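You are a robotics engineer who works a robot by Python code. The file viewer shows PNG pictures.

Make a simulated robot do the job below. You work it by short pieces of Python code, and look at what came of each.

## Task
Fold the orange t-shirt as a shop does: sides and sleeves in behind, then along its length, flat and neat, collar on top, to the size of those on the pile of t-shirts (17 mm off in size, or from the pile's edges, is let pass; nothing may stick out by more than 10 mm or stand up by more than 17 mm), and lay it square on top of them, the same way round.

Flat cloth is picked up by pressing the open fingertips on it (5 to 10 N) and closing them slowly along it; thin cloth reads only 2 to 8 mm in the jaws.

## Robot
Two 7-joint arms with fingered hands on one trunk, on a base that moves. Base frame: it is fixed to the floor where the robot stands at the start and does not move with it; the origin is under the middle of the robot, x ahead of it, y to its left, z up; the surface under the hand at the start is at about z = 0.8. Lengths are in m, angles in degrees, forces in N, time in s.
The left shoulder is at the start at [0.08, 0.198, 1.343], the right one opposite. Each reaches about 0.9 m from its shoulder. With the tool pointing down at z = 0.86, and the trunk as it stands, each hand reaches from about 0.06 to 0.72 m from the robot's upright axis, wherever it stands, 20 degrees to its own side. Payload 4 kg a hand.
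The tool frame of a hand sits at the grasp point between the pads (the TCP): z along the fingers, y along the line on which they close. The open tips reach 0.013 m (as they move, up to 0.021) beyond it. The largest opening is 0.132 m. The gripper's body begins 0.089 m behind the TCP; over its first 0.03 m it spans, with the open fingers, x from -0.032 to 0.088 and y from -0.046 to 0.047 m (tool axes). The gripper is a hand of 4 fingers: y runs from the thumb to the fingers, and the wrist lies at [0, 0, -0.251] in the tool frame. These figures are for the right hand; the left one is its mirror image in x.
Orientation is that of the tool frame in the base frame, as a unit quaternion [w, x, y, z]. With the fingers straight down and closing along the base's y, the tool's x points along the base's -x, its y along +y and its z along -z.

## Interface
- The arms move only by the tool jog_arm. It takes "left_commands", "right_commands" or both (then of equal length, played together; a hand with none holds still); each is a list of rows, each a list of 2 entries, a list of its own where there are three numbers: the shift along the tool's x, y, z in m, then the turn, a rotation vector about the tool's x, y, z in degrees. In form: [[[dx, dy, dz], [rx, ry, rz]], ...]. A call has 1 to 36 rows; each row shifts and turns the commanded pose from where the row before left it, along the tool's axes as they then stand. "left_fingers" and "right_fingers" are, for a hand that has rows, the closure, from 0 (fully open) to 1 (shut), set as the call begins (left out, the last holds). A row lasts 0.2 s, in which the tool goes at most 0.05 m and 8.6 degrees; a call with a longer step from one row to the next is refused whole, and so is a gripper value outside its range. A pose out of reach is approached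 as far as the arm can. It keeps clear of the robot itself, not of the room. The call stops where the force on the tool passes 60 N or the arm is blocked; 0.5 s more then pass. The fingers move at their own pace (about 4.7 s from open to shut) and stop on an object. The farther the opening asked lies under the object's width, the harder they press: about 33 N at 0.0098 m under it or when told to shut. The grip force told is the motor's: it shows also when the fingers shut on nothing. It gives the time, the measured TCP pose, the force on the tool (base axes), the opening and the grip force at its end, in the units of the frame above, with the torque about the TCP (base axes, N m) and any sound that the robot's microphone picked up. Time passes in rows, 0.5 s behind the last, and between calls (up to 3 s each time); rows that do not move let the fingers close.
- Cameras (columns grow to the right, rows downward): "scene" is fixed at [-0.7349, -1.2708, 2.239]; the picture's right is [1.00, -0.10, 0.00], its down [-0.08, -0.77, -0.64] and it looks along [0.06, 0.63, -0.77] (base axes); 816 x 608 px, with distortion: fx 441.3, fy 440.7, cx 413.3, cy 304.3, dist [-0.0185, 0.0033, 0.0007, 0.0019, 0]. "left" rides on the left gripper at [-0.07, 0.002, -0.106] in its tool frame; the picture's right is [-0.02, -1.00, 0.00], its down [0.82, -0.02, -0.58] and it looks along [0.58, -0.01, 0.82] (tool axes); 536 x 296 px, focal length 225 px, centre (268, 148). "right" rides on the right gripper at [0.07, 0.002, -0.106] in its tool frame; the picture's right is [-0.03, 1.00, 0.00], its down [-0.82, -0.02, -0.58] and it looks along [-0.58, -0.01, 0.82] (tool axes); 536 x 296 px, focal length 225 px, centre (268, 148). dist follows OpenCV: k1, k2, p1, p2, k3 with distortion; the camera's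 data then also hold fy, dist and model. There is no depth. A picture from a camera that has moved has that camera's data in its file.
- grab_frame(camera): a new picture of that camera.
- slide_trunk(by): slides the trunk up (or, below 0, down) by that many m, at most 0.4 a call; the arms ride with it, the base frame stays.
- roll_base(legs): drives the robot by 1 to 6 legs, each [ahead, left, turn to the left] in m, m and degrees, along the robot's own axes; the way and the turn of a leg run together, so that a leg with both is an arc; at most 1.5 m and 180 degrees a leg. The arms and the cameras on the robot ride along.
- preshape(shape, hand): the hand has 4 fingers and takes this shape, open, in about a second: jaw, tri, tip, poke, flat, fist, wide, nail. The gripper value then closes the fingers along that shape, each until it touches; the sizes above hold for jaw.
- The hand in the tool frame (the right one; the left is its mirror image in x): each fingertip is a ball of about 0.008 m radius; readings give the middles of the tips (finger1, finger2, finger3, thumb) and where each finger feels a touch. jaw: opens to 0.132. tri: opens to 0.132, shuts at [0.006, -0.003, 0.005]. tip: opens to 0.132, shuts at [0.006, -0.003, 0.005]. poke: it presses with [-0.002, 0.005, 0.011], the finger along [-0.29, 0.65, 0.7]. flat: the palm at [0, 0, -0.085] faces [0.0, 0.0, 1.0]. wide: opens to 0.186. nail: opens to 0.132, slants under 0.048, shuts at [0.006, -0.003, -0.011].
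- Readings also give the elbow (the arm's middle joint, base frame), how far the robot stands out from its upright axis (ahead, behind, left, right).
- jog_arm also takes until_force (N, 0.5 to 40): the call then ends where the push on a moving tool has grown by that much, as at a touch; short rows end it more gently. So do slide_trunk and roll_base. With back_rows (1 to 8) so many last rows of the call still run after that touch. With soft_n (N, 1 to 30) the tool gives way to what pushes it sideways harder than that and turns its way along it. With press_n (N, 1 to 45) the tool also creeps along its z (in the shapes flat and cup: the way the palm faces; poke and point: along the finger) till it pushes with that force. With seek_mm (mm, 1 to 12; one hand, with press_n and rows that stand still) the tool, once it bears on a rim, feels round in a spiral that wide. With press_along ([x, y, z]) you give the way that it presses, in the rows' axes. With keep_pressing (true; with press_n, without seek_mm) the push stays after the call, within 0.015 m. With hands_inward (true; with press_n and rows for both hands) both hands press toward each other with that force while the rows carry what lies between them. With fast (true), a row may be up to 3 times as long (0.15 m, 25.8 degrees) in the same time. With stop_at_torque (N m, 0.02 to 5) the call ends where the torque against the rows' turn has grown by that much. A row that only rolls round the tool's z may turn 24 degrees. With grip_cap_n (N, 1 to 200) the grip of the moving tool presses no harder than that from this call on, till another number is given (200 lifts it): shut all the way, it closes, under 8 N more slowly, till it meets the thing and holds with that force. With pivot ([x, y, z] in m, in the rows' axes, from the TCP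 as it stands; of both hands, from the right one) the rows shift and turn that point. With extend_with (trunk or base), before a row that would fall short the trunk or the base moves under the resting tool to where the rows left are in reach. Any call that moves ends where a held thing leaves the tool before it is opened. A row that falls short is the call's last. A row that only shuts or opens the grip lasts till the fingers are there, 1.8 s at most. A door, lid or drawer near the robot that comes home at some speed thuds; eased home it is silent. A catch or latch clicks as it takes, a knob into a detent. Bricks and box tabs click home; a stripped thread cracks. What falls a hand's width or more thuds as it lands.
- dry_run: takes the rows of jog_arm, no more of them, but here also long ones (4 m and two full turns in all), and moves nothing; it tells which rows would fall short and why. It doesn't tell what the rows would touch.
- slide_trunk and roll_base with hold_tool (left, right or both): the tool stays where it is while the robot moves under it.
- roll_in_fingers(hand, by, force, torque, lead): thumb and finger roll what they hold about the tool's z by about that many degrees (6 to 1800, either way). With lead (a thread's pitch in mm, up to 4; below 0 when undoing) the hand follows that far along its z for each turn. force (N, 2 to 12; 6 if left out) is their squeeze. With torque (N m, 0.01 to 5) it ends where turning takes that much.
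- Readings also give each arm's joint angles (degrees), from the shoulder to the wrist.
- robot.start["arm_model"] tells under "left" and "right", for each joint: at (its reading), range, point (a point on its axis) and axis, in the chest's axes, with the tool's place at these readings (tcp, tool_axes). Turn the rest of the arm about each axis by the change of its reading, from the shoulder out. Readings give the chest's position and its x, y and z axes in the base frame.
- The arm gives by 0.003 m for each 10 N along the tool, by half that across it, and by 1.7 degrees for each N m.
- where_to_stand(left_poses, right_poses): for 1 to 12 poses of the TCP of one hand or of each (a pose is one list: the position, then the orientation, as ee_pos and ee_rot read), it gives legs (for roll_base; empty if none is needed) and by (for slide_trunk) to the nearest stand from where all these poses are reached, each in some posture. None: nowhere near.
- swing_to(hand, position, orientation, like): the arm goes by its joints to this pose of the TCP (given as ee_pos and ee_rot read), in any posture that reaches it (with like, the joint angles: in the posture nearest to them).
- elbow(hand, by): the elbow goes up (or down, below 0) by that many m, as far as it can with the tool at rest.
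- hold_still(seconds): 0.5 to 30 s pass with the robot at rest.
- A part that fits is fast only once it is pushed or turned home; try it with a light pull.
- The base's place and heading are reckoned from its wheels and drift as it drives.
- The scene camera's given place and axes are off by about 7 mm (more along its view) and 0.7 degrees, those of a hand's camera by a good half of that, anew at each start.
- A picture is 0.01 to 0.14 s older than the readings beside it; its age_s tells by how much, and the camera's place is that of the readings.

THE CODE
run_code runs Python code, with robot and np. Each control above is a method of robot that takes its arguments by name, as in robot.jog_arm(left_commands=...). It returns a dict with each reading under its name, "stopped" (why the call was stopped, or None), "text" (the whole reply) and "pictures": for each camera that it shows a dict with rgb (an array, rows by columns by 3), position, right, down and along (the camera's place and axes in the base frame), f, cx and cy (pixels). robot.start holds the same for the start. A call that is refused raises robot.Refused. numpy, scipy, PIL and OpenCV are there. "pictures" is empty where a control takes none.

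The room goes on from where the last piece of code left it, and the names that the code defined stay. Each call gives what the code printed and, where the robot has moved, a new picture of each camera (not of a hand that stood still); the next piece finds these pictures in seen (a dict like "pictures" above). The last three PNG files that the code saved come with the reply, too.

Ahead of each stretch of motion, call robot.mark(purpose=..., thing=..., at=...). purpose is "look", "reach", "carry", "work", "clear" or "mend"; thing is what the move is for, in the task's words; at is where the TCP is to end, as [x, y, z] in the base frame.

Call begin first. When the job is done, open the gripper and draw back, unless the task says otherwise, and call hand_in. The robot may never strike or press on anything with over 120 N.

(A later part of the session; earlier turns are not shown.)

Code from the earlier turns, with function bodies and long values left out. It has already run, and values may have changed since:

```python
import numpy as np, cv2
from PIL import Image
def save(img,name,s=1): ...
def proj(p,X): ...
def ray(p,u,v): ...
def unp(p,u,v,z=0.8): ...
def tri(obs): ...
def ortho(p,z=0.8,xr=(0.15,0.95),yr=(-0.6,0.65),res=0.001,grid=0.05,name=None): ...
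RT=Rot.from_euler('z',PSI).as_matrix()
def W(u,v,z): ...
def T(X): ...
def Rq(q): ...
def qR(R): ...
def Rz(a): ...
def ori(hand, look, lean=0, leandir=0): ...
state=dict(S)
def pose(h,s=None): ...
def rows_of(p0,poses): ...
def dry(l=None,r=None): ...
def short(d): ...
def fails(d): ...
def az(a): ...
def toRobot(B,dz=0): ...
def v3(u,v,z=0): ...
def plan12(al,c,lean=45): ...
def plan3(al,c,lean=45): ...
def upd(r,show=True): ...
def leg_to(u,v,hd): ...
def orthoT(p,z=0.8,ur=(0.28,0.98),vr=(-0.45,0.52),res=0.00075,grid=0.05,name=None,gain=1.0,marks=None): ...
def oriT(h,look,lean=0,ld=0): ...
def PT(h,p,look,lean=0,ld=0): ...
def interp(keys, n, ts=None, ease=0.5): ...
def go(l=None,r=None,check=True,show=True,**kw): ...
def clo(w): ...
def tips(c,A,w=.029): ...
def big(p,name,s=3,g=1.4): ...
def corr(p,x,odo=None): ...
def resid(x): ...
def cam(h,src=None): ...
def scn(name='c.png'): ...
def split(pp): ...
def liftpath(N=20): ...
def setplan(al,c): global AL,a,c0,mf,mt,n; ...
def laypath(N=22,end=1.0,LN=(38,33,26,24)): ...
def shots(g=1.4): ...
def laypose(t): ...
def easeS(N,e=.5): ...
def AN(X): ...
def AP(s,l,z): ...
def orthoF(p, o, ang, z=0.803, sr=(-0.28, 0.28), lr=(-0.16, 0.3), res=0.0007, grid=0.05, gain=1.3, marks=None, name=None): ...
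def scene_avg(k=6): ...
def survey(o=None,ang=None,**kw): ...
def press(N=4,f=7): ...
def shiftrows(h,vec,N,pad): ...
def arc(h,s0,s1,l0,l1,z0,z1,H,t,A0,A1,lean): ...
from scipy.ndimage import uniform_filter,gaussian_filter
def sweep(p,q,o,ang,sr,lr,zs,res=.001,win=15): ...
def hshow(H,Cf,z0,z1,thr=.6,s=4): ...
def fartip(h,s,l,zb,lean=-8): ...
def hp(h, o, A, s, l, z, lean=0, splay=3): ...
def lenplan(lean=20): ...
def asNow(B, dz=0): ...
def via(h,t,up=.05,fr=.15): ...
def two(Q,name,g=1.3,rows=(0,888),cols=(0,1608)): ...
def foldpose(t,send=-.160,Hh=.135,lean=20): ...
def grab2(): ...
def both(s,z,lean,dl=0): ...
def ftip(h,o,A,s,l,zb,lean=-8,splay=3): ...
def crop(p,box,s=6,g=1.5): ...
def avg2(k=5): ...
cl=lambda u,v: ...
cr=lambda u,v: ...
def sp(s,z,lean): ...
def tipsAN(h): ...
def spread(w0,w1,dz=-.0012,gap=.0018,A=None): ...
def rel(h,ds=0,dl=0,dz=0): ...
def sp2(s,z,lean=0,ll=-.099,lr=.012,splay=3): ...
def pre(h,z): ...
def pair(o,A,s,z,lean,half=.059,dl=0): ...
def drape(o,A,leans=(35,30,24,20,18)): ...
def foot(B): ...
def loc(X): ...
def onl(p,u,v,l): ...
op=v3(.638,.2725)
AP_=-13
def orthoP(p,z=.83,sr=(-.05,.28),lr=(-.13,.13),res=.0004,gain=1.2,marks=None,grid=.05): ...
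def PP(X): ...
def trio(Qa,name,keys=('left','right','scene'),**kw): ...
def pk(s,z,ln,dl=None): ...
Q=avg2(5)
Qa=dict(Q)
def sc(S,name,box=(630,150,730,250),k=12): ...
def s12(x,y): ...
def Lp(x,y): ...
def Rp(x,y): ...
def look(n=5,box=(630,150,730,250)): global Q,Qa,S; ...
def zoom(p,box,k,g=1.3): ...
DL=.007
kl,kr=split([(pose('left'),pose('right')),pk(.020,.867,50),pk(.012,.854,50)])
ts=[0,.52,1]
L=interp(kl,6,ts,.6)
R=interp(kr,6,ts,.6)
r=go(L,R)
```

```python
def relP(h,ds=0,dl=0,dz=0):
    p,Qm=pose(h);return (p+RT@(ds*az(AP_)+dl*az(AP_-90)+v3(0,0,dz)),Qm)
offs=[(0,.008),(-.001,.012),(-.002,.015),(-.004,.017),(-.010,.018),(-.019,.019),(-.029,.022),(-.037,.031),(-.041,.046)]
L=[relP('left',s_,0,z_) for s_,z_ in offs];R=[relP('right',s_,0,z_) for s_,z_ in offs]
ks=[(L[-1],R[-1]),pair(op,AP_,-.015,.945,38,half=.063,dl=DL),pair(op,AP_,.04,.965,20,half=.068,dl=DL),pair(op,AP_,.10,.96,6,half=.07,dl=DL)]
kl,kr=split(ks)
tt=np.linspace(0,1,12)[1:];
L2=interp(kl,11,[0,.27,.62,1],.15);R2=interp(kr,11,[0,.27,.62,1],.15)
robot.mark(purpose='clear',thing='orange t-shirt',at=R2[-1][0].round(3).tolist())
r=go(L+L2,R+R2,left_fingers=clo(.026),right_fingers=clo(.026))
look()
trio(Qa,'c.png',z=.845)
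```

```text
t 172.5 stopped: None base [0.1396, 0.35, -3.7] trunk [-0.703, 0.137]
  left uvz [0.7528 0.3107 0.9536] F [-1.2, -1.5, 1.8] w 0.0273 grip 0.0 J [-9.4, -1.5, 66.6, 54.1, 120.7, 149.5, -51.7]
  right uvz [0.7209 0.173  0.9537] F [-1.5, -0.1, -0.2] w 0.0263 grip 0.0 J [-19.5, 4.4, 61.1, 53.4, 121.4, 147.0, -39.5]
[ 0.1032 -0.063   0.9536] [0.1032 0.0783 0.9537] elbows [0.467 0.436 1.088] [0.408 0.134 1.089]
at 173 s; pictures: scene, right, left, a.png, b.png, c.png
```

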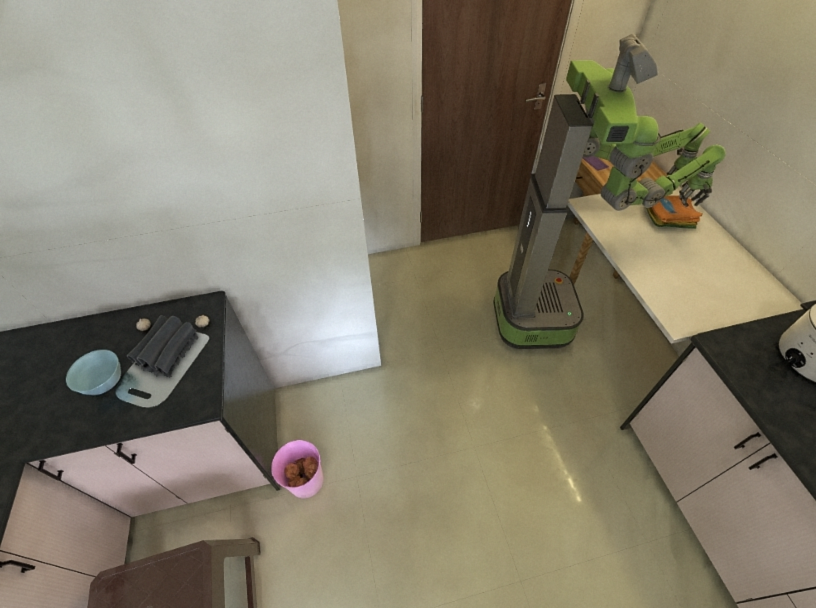

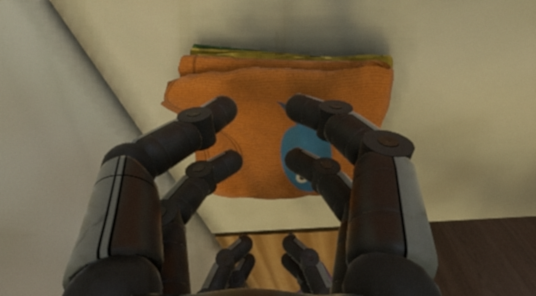

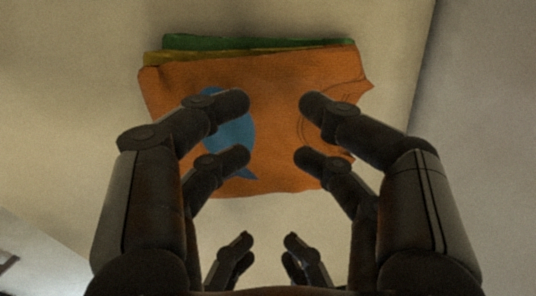

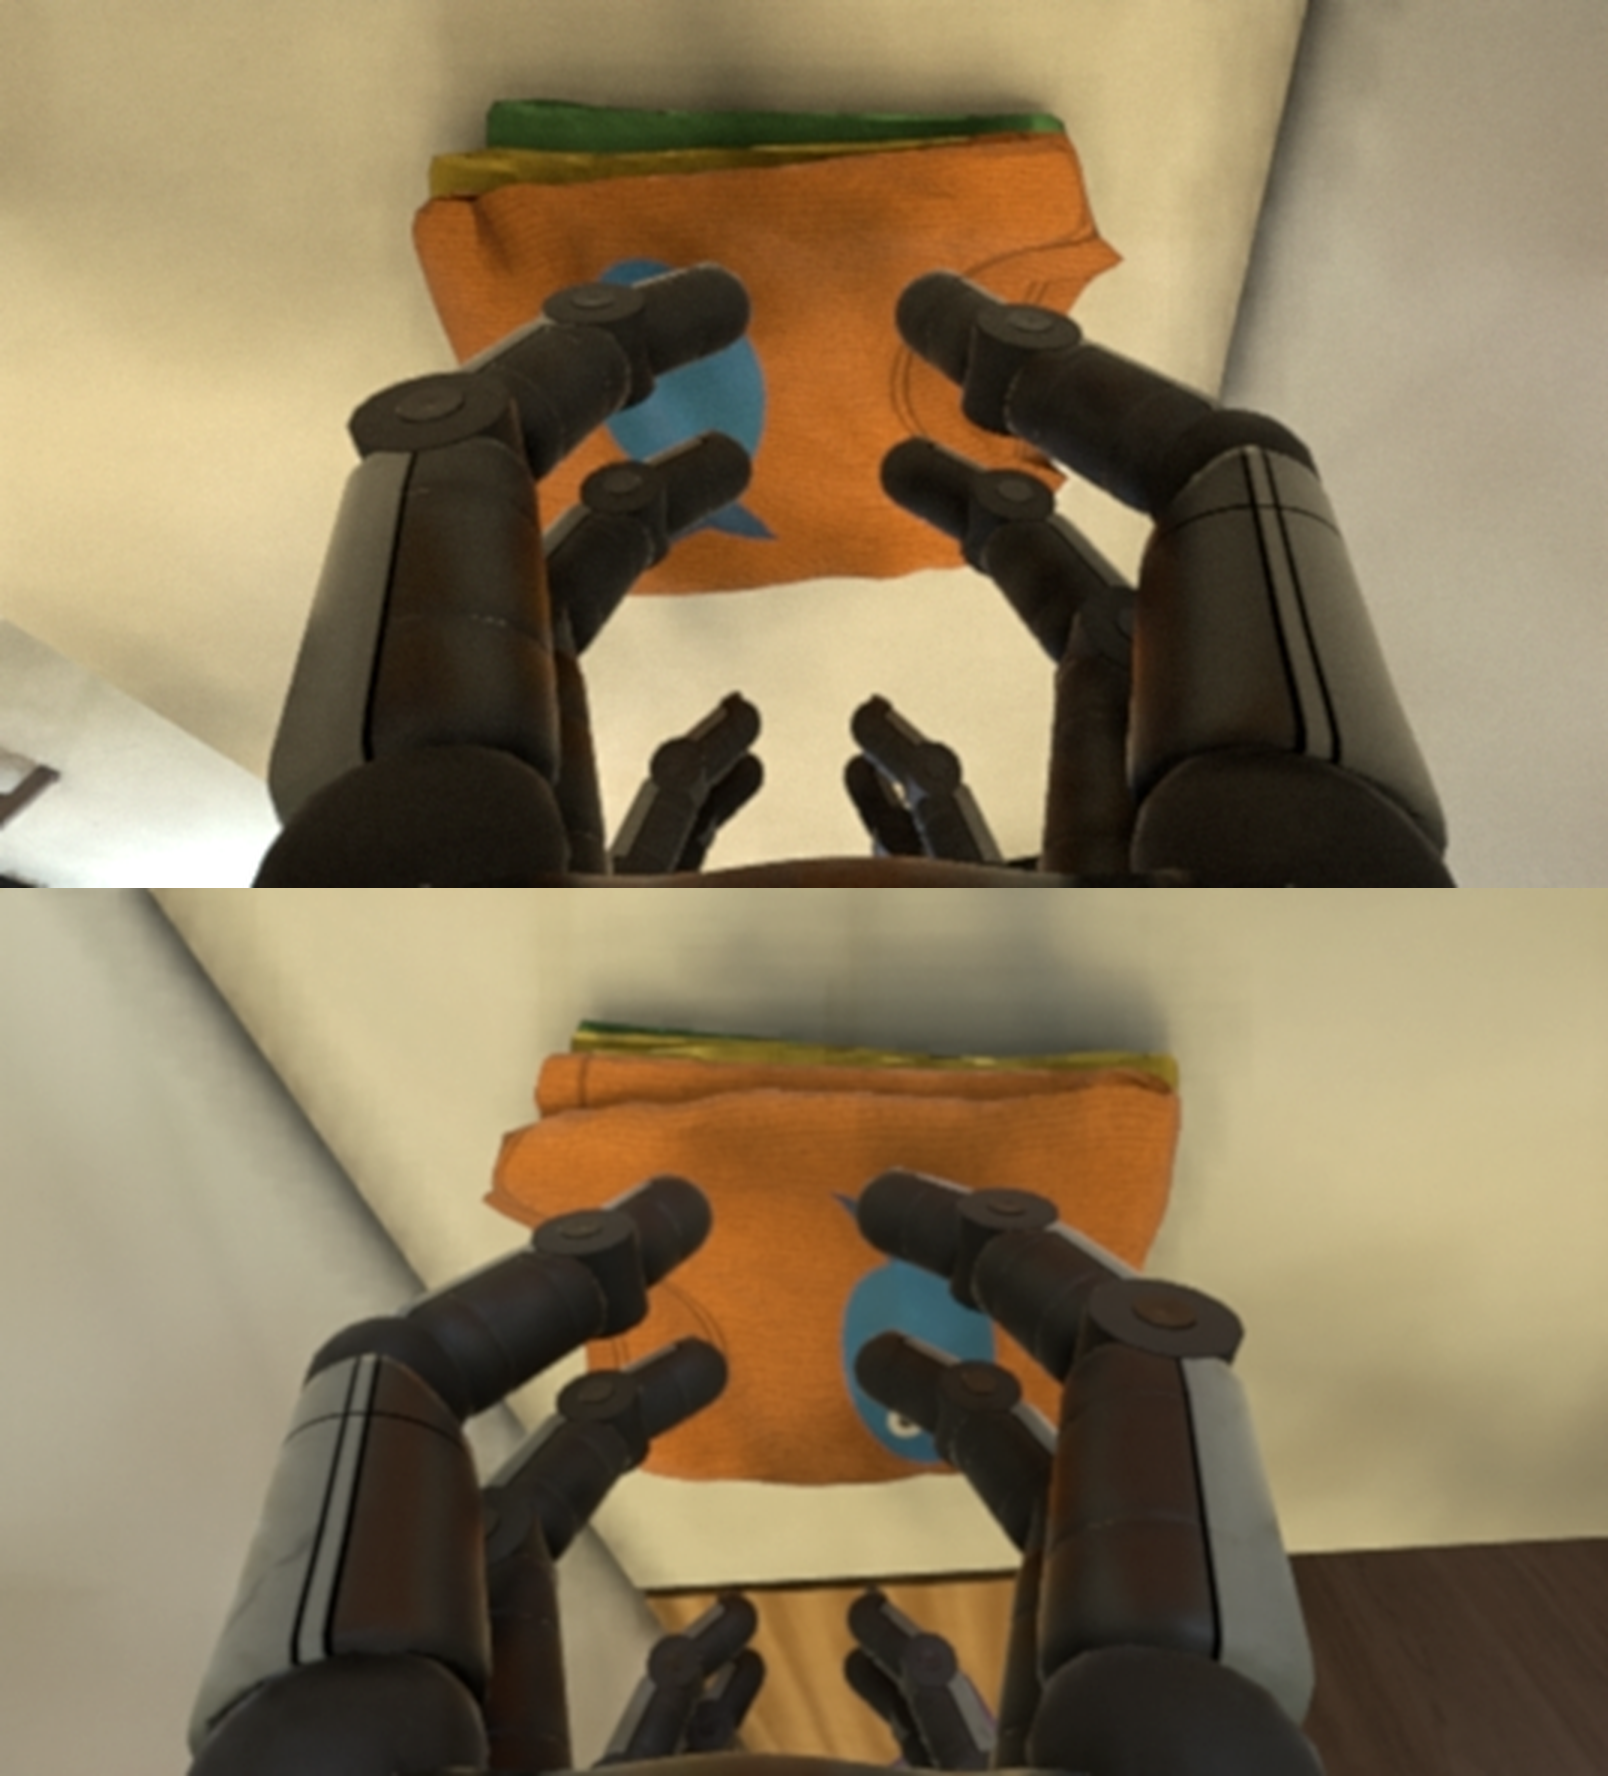

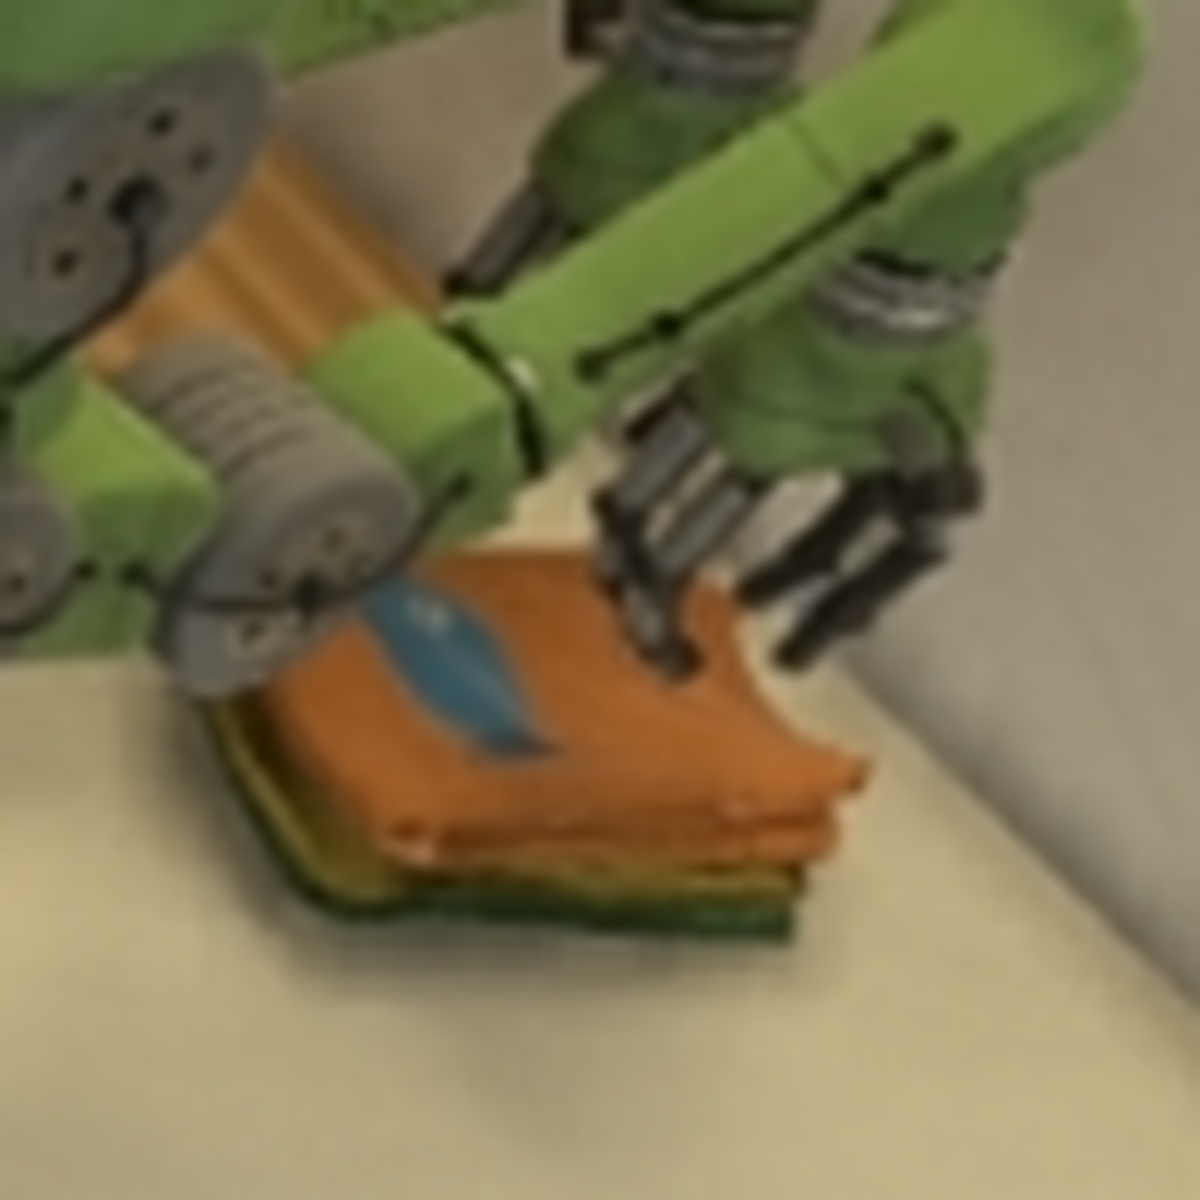

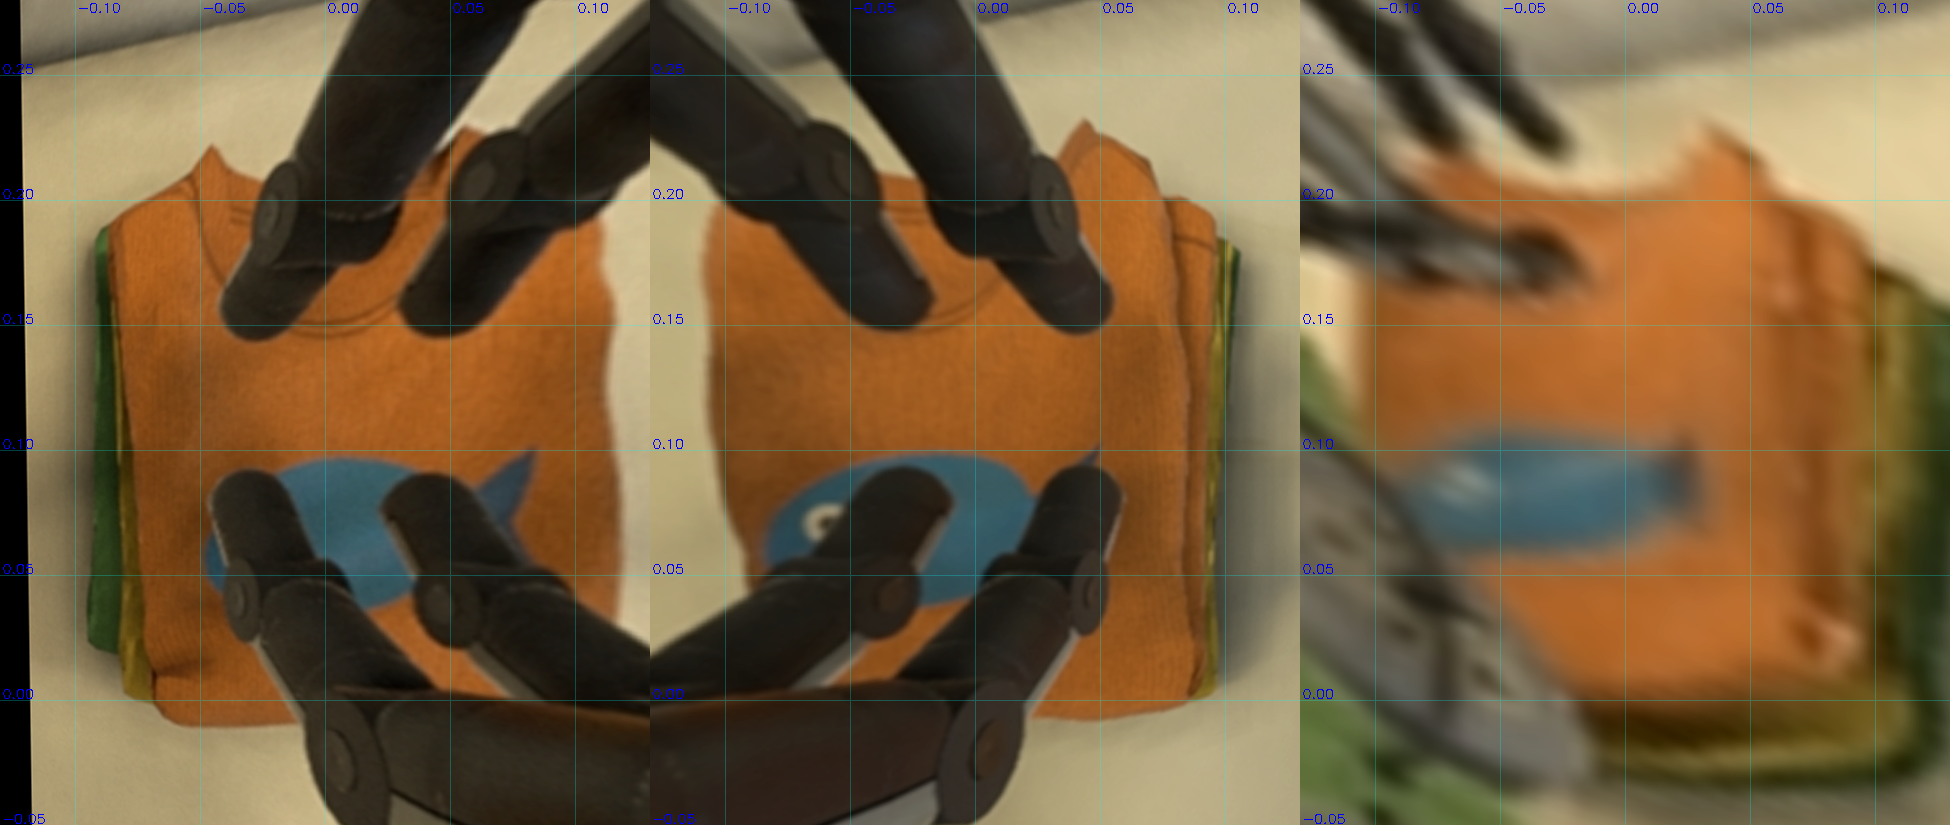

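```python
Q=avg2(12);S=scene_avg();Qa=dict(Q);Qa['scene']=S;Qv1=Qa
for nm,obs in dict(tail=[Lp(775,538),Rp(835,1195)],neckR=[Lp(1067,483),Rp(484,1198)],neckRs=[s12(872,762),Rp(484,1198)],tails=[s12(556,748),Rp(835,1195)],
     foldR=[s12(385,848),Rp(1178,1095)],hemR=[s12(828,845),Rp(540,1062)],shR=[s12(858,790),Rp(504,1135)],yelR=[s12(802,885),Rp(572,1040)]).items():
    X,e=tri(obs);print(nm,PP(X),e)
zoom(Q['left'],(125,20,395,210),6,1.5).save('a.png');zoom(Q['right'],(145,30,415,210),6,1.5).save('b.png')
```

```text
tail [0.0997 0.0604 0.8669] [array([0.4, 0. ]), array([0.5, 0. ])]
neckR [0.2246 0.05   0.8544] [array([0.4, 0.1]), array([ 0.5, -0.1])]
neckRs [0.2197 0.0511 0.8581] [array([ 0.7, -0. ]), array([2.9, 0.6])]
tails [0.0958 0.0482 0.8576] [array([1.3, 1.3]), array([5. , 7.1])]
foldR [0.0045 0.09   0.8534] [array([-0.3, -0.5]), array([-1.3, -2.8])]
hemR [0.1888 0.0938 0.8511] [array([1.1, 0. ]), array([4.9, 1.8])]
shR [0.2007 0.0762 0.8646] [array([ 0.8, -0. ]), array([3.9, 1.1])]
yelR [0.1865 0.0951 0.8313] [array([0.9, 0.1]), array([3.9, 1.7])]
at 173 s; pictures: a.png, b.png
```

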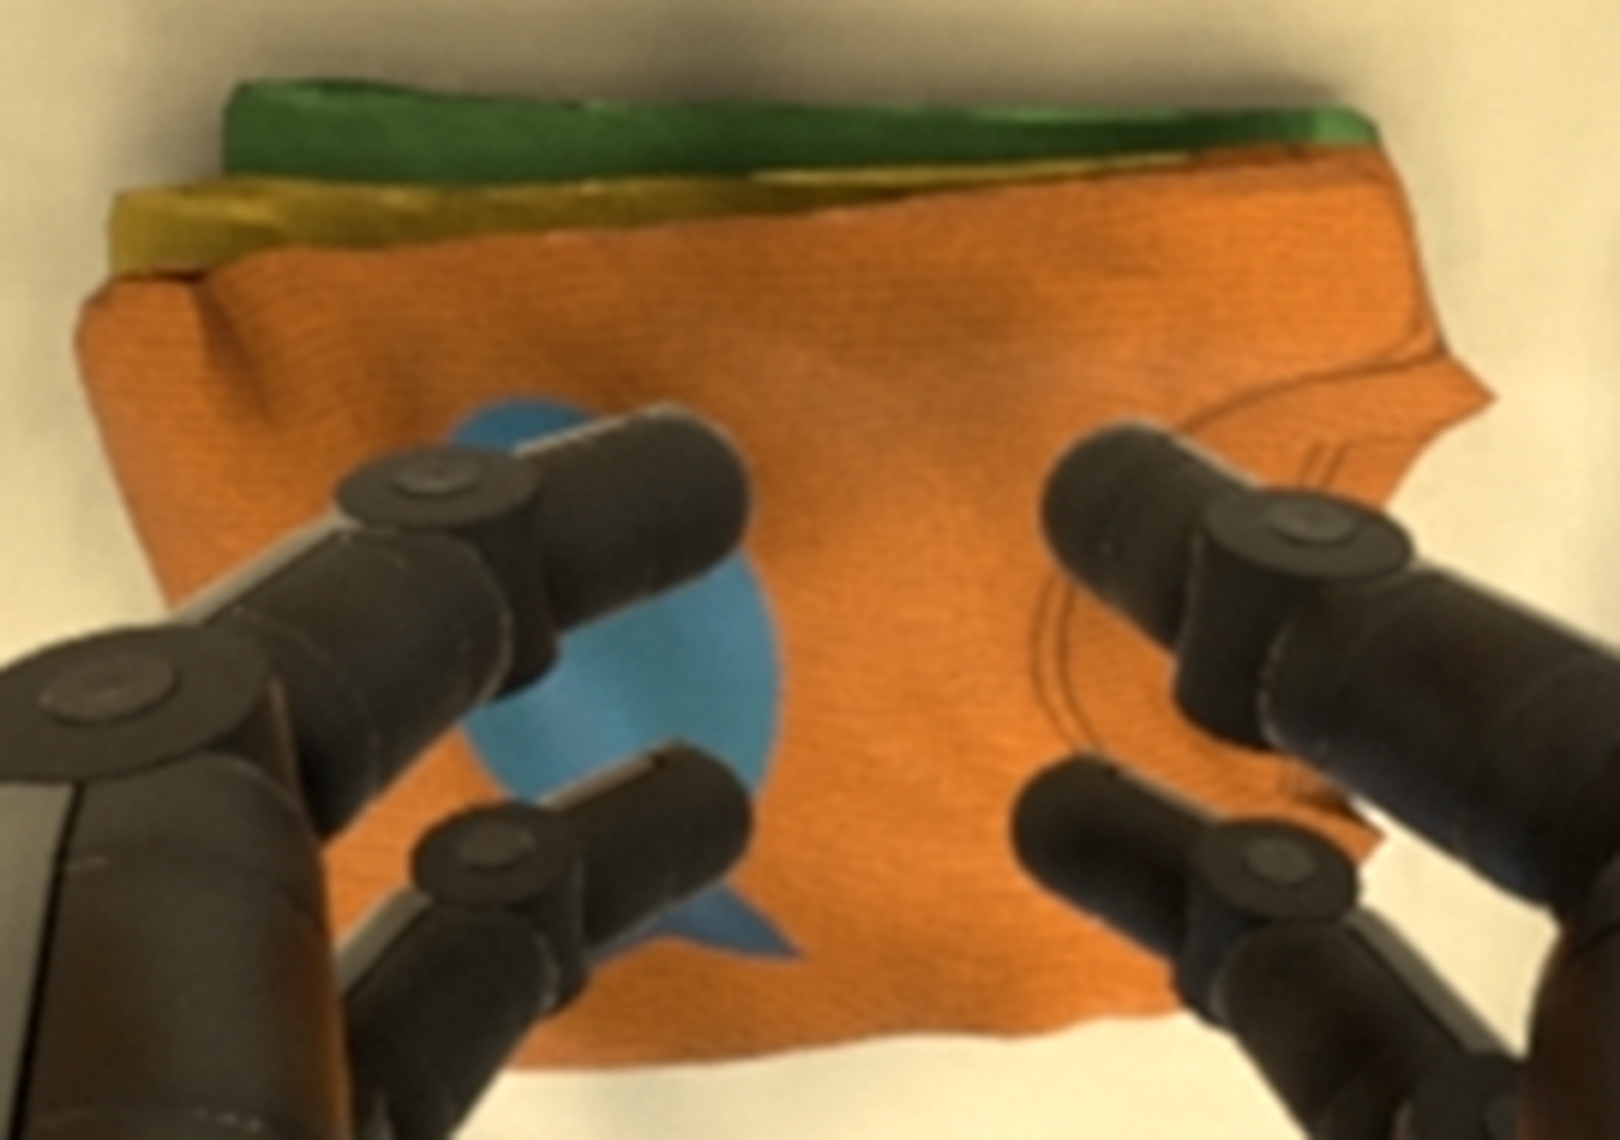

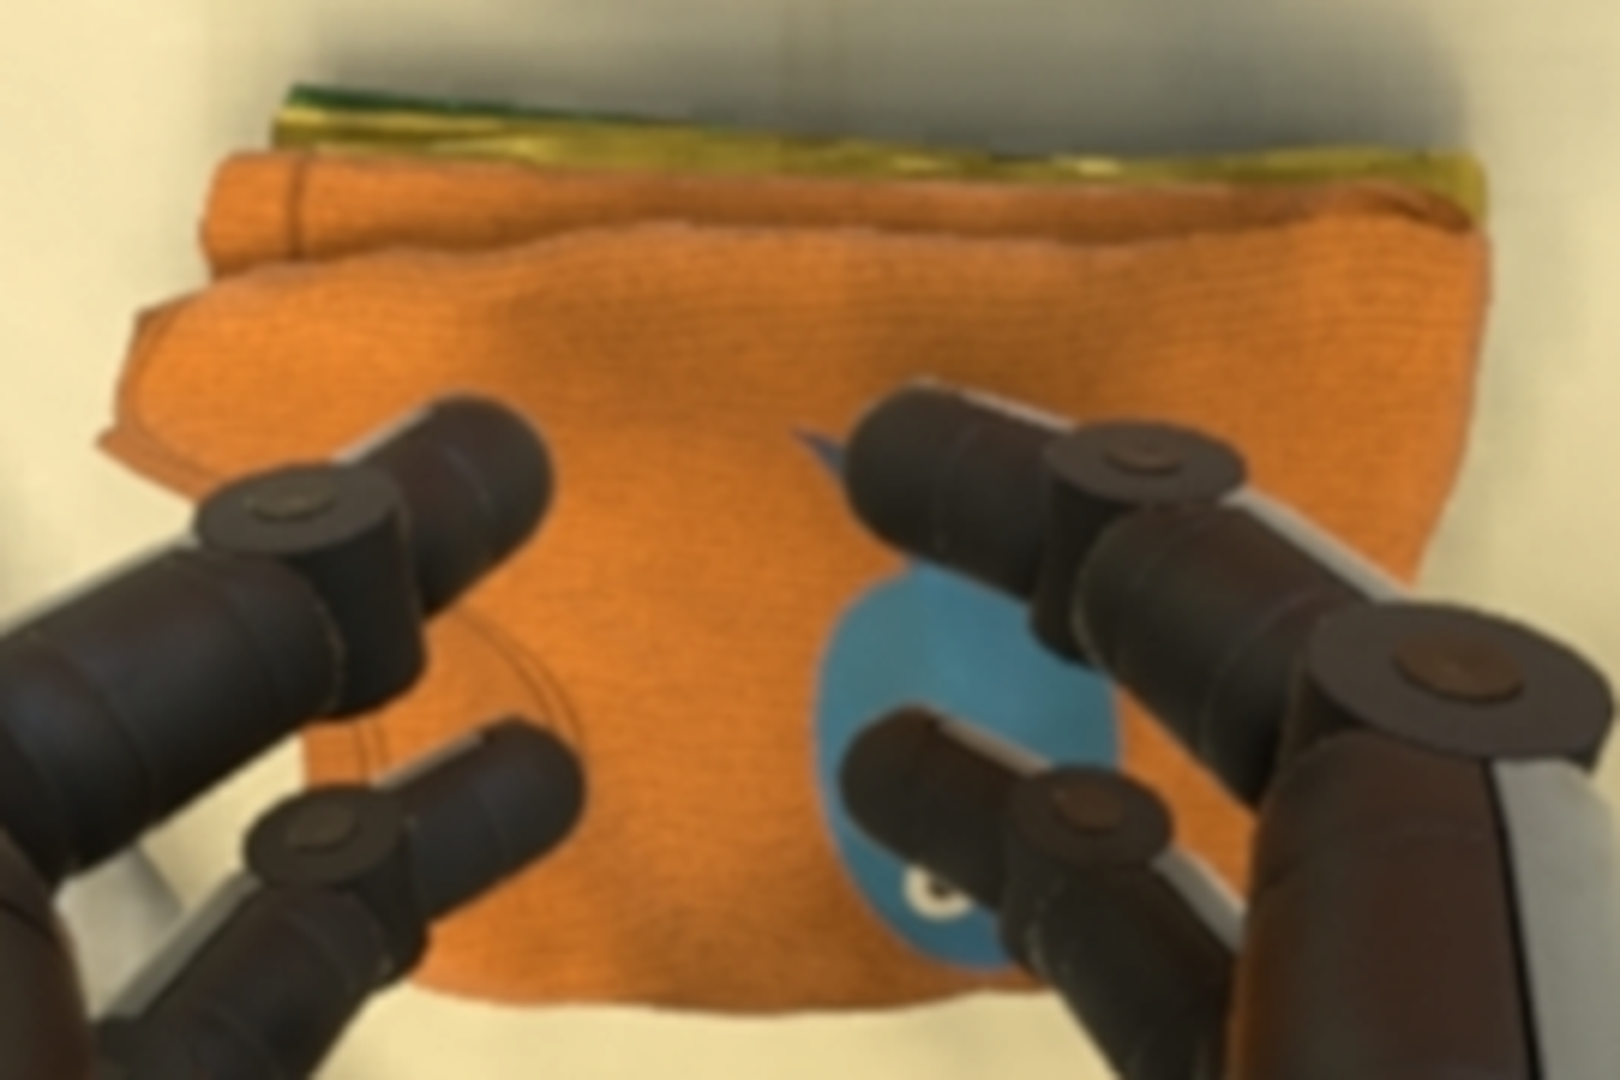

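```python
def hmap(Q,sr=(-.02,.235),lr=(-.1,.11),zs=np.arange(.835,.885,.001),res=.0005,sig=.006):
    A=az(AP_);N=az(AP_-90);ss=np.arange(sr[1],sr[0],-res);ls=np.arange(lr[0],lr[1],res)
    SS,LL=np.meshgrid(ss,ls,indexing='ij');out=[]
    def prep(c):
        rgb=c['rgb'].astype(np.float32);m=((rgb[...,0]>1.5*rgb[...,2])&(rgb[...,0]>75)&(rgb[...,0]>1.35*rgb[...,1]))|((rgb[...,2]>1.15*rgb[...,0])&(rgb[...,2]>55))
        m=cv2.erode(m.astype(np.uint8),np.ones((3,3))).astype(np.float32)
        g=np.log(rgb[...,0]+rgb[...,1]+10);bl=lambda x,s:gaussian_filter(x*m,s)/(gaussian_filter(m,s)+1e-4)
        return np.clip(bl(g,.7)-bl(g,3),-.05,.05)*m,m
    P=[prep(Q[h]) for h in('left','right')]
    for z in zs:
        X=(v3(op[0],op[1],z)+SS[...,None]*A+LL[...,None]*N)@RT.T;I=[];M=1
        for c,(g,m) in zip((Q['left'],Q['right']),P):
            uv=proj(c,X).astype(np.float32);I.append(cv2.remap(g,uv[...,0]-.5,uv[...,1]-.5,cv2.INTER_LINEAR));M=M*cv2.remap(m,uv[...,0]-.5,uv[...,1]-.5,cv2.INTER_LINEAR)
        f=lambda x:gaussian_filter(x*M,sig/res)
        w=f(1.);c_=f(I[0]*I[1])/np.sqrt((f(I[0]**2)+1e-6)*(f(I[1]**2)+1e-6));out.append(c_*np.clip(w/.4,0,1))
    out=np.array(out);return np.array(zs)[out.argmax(0)],out.max(0),ss,ls
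H,Cf,ss,ls=hmap(Q)
Image.fromarray(np.hstack([hshow(H,Cf,.84,.88,thr=.35,s=2),cv2.resize(np.repeat((np.clip(Cf,0,1)*255).astype(np.uint8)[...,None],3,2),None,fx=2,fy=2)])).save('a.png')
for i in range(10,len(ss),30): print('%6.3f'%ss[i],' '.join(('%3d'%round((H[i,j]-.8)*1000) if Cf[i,j]>.35 else '  .') for j in range(20,len(ls),30)))
print('      ',' '.join('%3d'%round(ls[j]*1000) for j in range(20,len(ls),30)))
trio(Qa,'b.png',keys=('left','right'),z=.863,res=.0003,sr=(-.03,.25),lr=(-.11,.12))
```

```text
0.230   .   .   .   .   .   .   .   .   .   .   .   .   .   .
 0.215   .   .   .   .   .   .   .   .   .   .   .   .   .   .
 0.200   .   .   .   .  43   .   .   .   .   .   .   .   .   .
 0.185   .  57   .   .  35   .   .   .   .   .   .   .   .   .
 0.170   .   .  65   .   .   .   .   .   .   .   .  72  56   .
 0.155   .   .  78   .   .   .  63  62   .   .   .  73  66   .
 0.140   .   .  71   .   .  64  64  63  85  64   .   .   .   .
 0.125   .  71  79  67  65  62  60  61  62  63  65  70   .   .
 0.110   .   .   .  66  63  62  59  59  61   .   .  71   .   .
 0.095   .  40  68  68  35  36  61  57  61  62  68  73  43   .
 0.080   .   .   .   .   .   .   .  44   .   .   .  73   .   .
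 0.065   .   .  58   .   .   .  36  38   .   .   .   .  67   .
 0.050   .   .   .   .   .   .  65  65   .   .   .  65  66   .
 0.035   .   .   .   .   .   .   .   .   .   .   .   .   .   .
 0.020   .   .   .   .   .   .   .   .   .  46   .   .   .   .
 0.005   .   .   .   .   .   .   .   .   .  50   .   .   .   .
-0.010   .   .   .   .   .   .   .   .   .   .   .   .   .   .
       -90 -75 -60 -45 -30 -15   0  15  30  45  60  75  90 105
at 173 s; pictures: a.png, b.png
```

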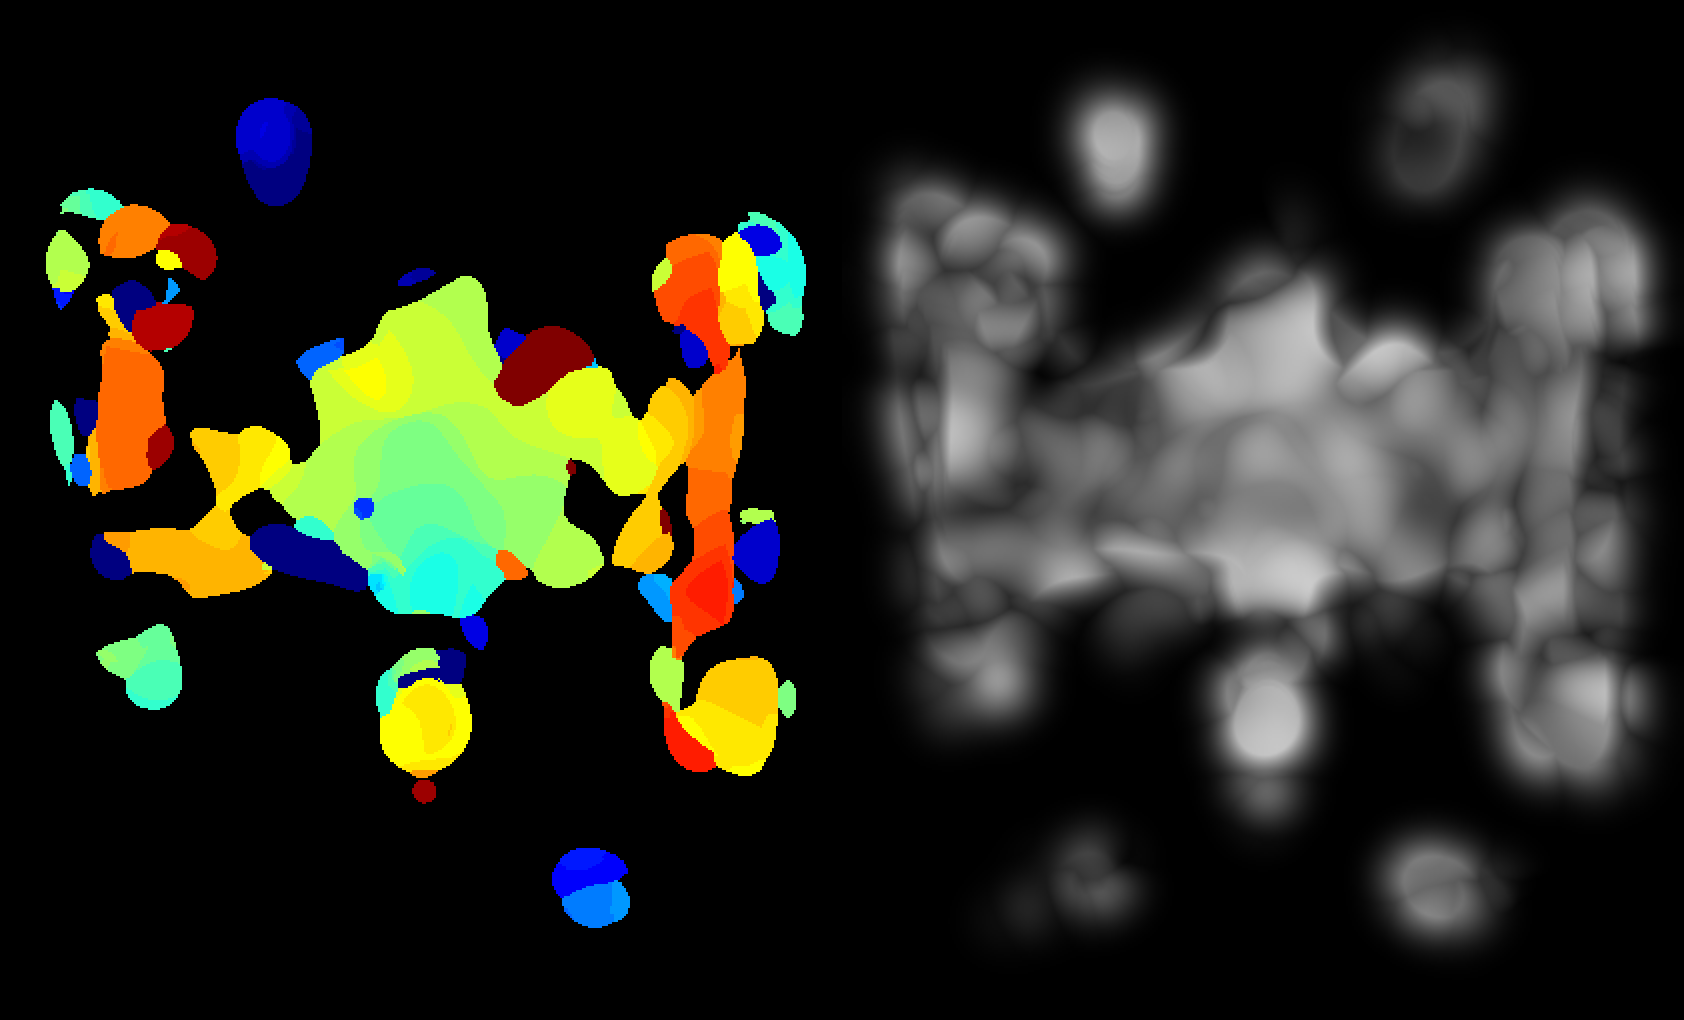

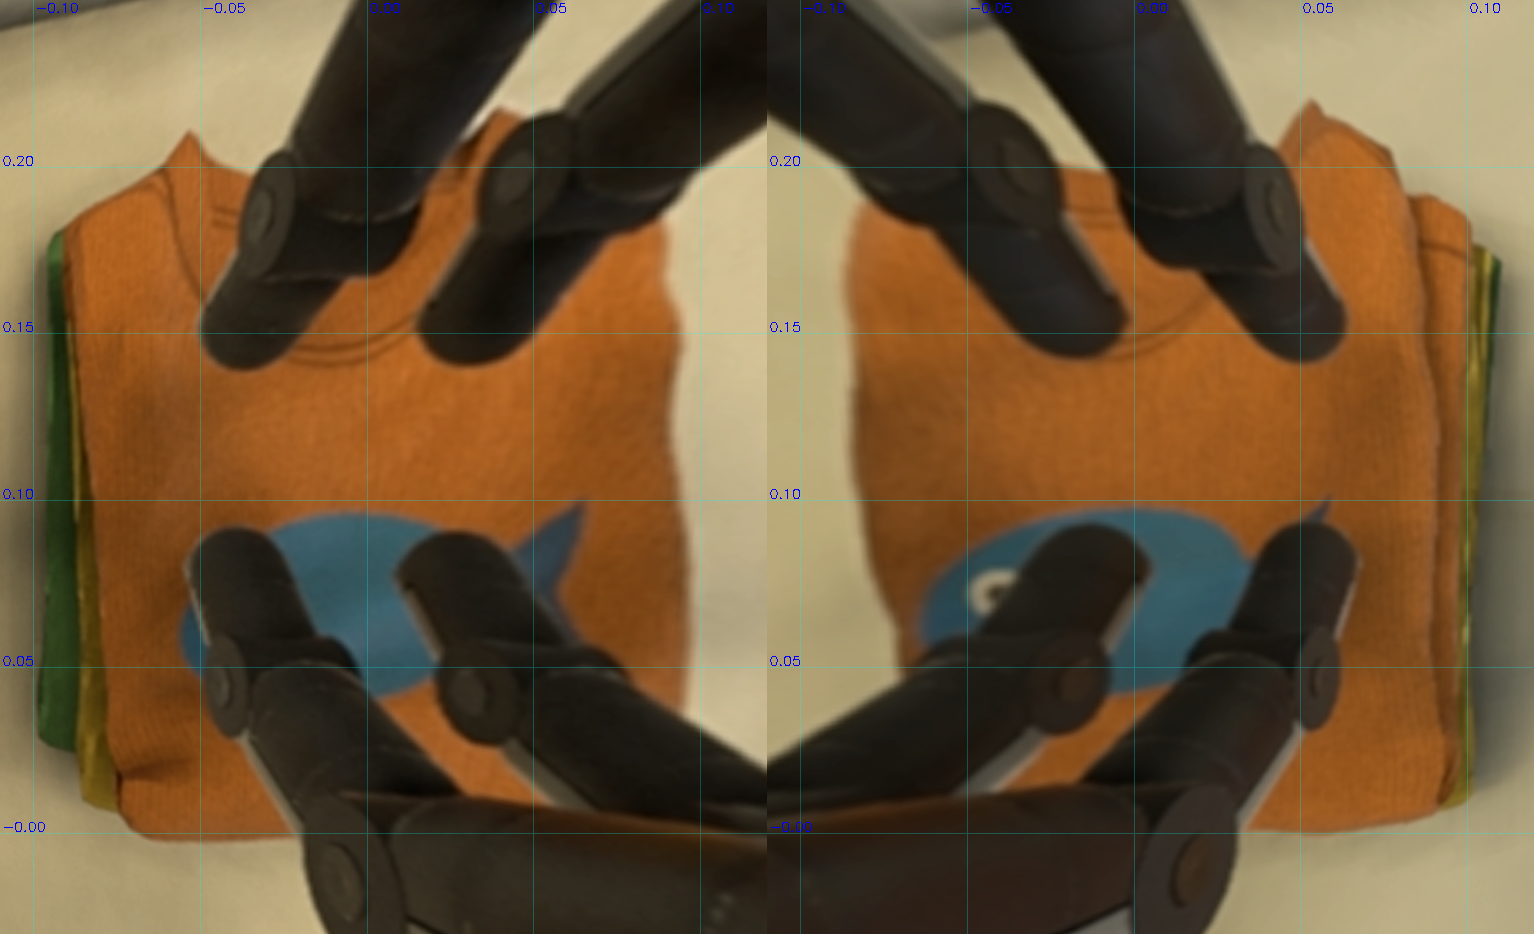

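```python
def side(s,z,ln=0):
    lL=np.interp(s,[.04,.11,.17],[-.068,-.073,-.077])+.018
    lR=np.interp(s,[.04,.11,.17],[.082,.079,.074])-.018
    return hp('left',op,AP_,s,lL,z,ln),hp('right',op,AP_,s,lR,z,ln)
kl,kr=split([(pose('left'),pose('right')),side(.152,.918,1.5),side(.165,.888),side(.165,.864)])
ts=[0,.45,.72,1]
L=interp(kl,9,ts,.7);R=interp(kr,9,ts,.7)
robot.mark(purpose='work',thing='orange t-shirt',at=R[-1][0].round(3).tolist())
r=go(L,R)
r=press(4,8)
def tipsP():
    for h in('left','right'):
        p,Qm=pose(h);print(h,[PP(p+Qm@np.array(t)).tolist() for t in state[h+'_fingertips']])
tipsP()
look()
```

```text
t 174.8 stopped: None base [0.1396, 0.35, -3.7] trunk [-0.703, 0.137]
  left uvz [0.8115 0.2922 0.8652] F [-0.7, 0.0, 1.8] w 0.0273 grip 0.0 J [-8.4, 22.6, 36.1, 44.7, 136.6, 129.0, -37.2]
  right uvz [0.7863 0.1807 0.8658] F [-1.5, 0.0, 4.6] w 0.0263 grip 0.0 J [-18.5, 30.6, 28.9, 41.6, 139.7, 124.1, -24.3]
t 176.1 stopped: None base [0.1396, 0.35, -3.7] trunk [-0.703, 0.137]
  left uvz [0.8112 0.2923 0.863 ] F [-1.5, 0.1, 7.0] w 0.0252 grip 0.1 J [-8.3, 22.9, 35.5, 44.6, 137.1, 128.4, -36.9]
  right uvz [0.7861 0.1808 0.865 ] F [-2.8, 0.2, 7.5] w 0.0252 grip 0.0 J [-18.5, 30.7, 28.6, 41.6, 139.9, 123.7, -24.0]
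left [[0.1446, -0.075, 0.8576], [0.145, -0.0403, 0.8582], [0.1858, -0.0395, 0.8591], [0.1854, -0.0752, 0.8562]]
right [[0.1436, 0.074, 0.8587], [0.1434, 0.0373, 0.8612], [0.1863, 0.0378, 0.8609], [0.1857, 0.0738, 0.8583]]
[ 0.1643 -0.0583  0.863 ] [0.1649 0.0561 0.865 ] elbows [0.528 0.415 1.082] [0.475 0.137 1.095]
at 176 s; pictures: scene, right, left, a.png, b.png
```

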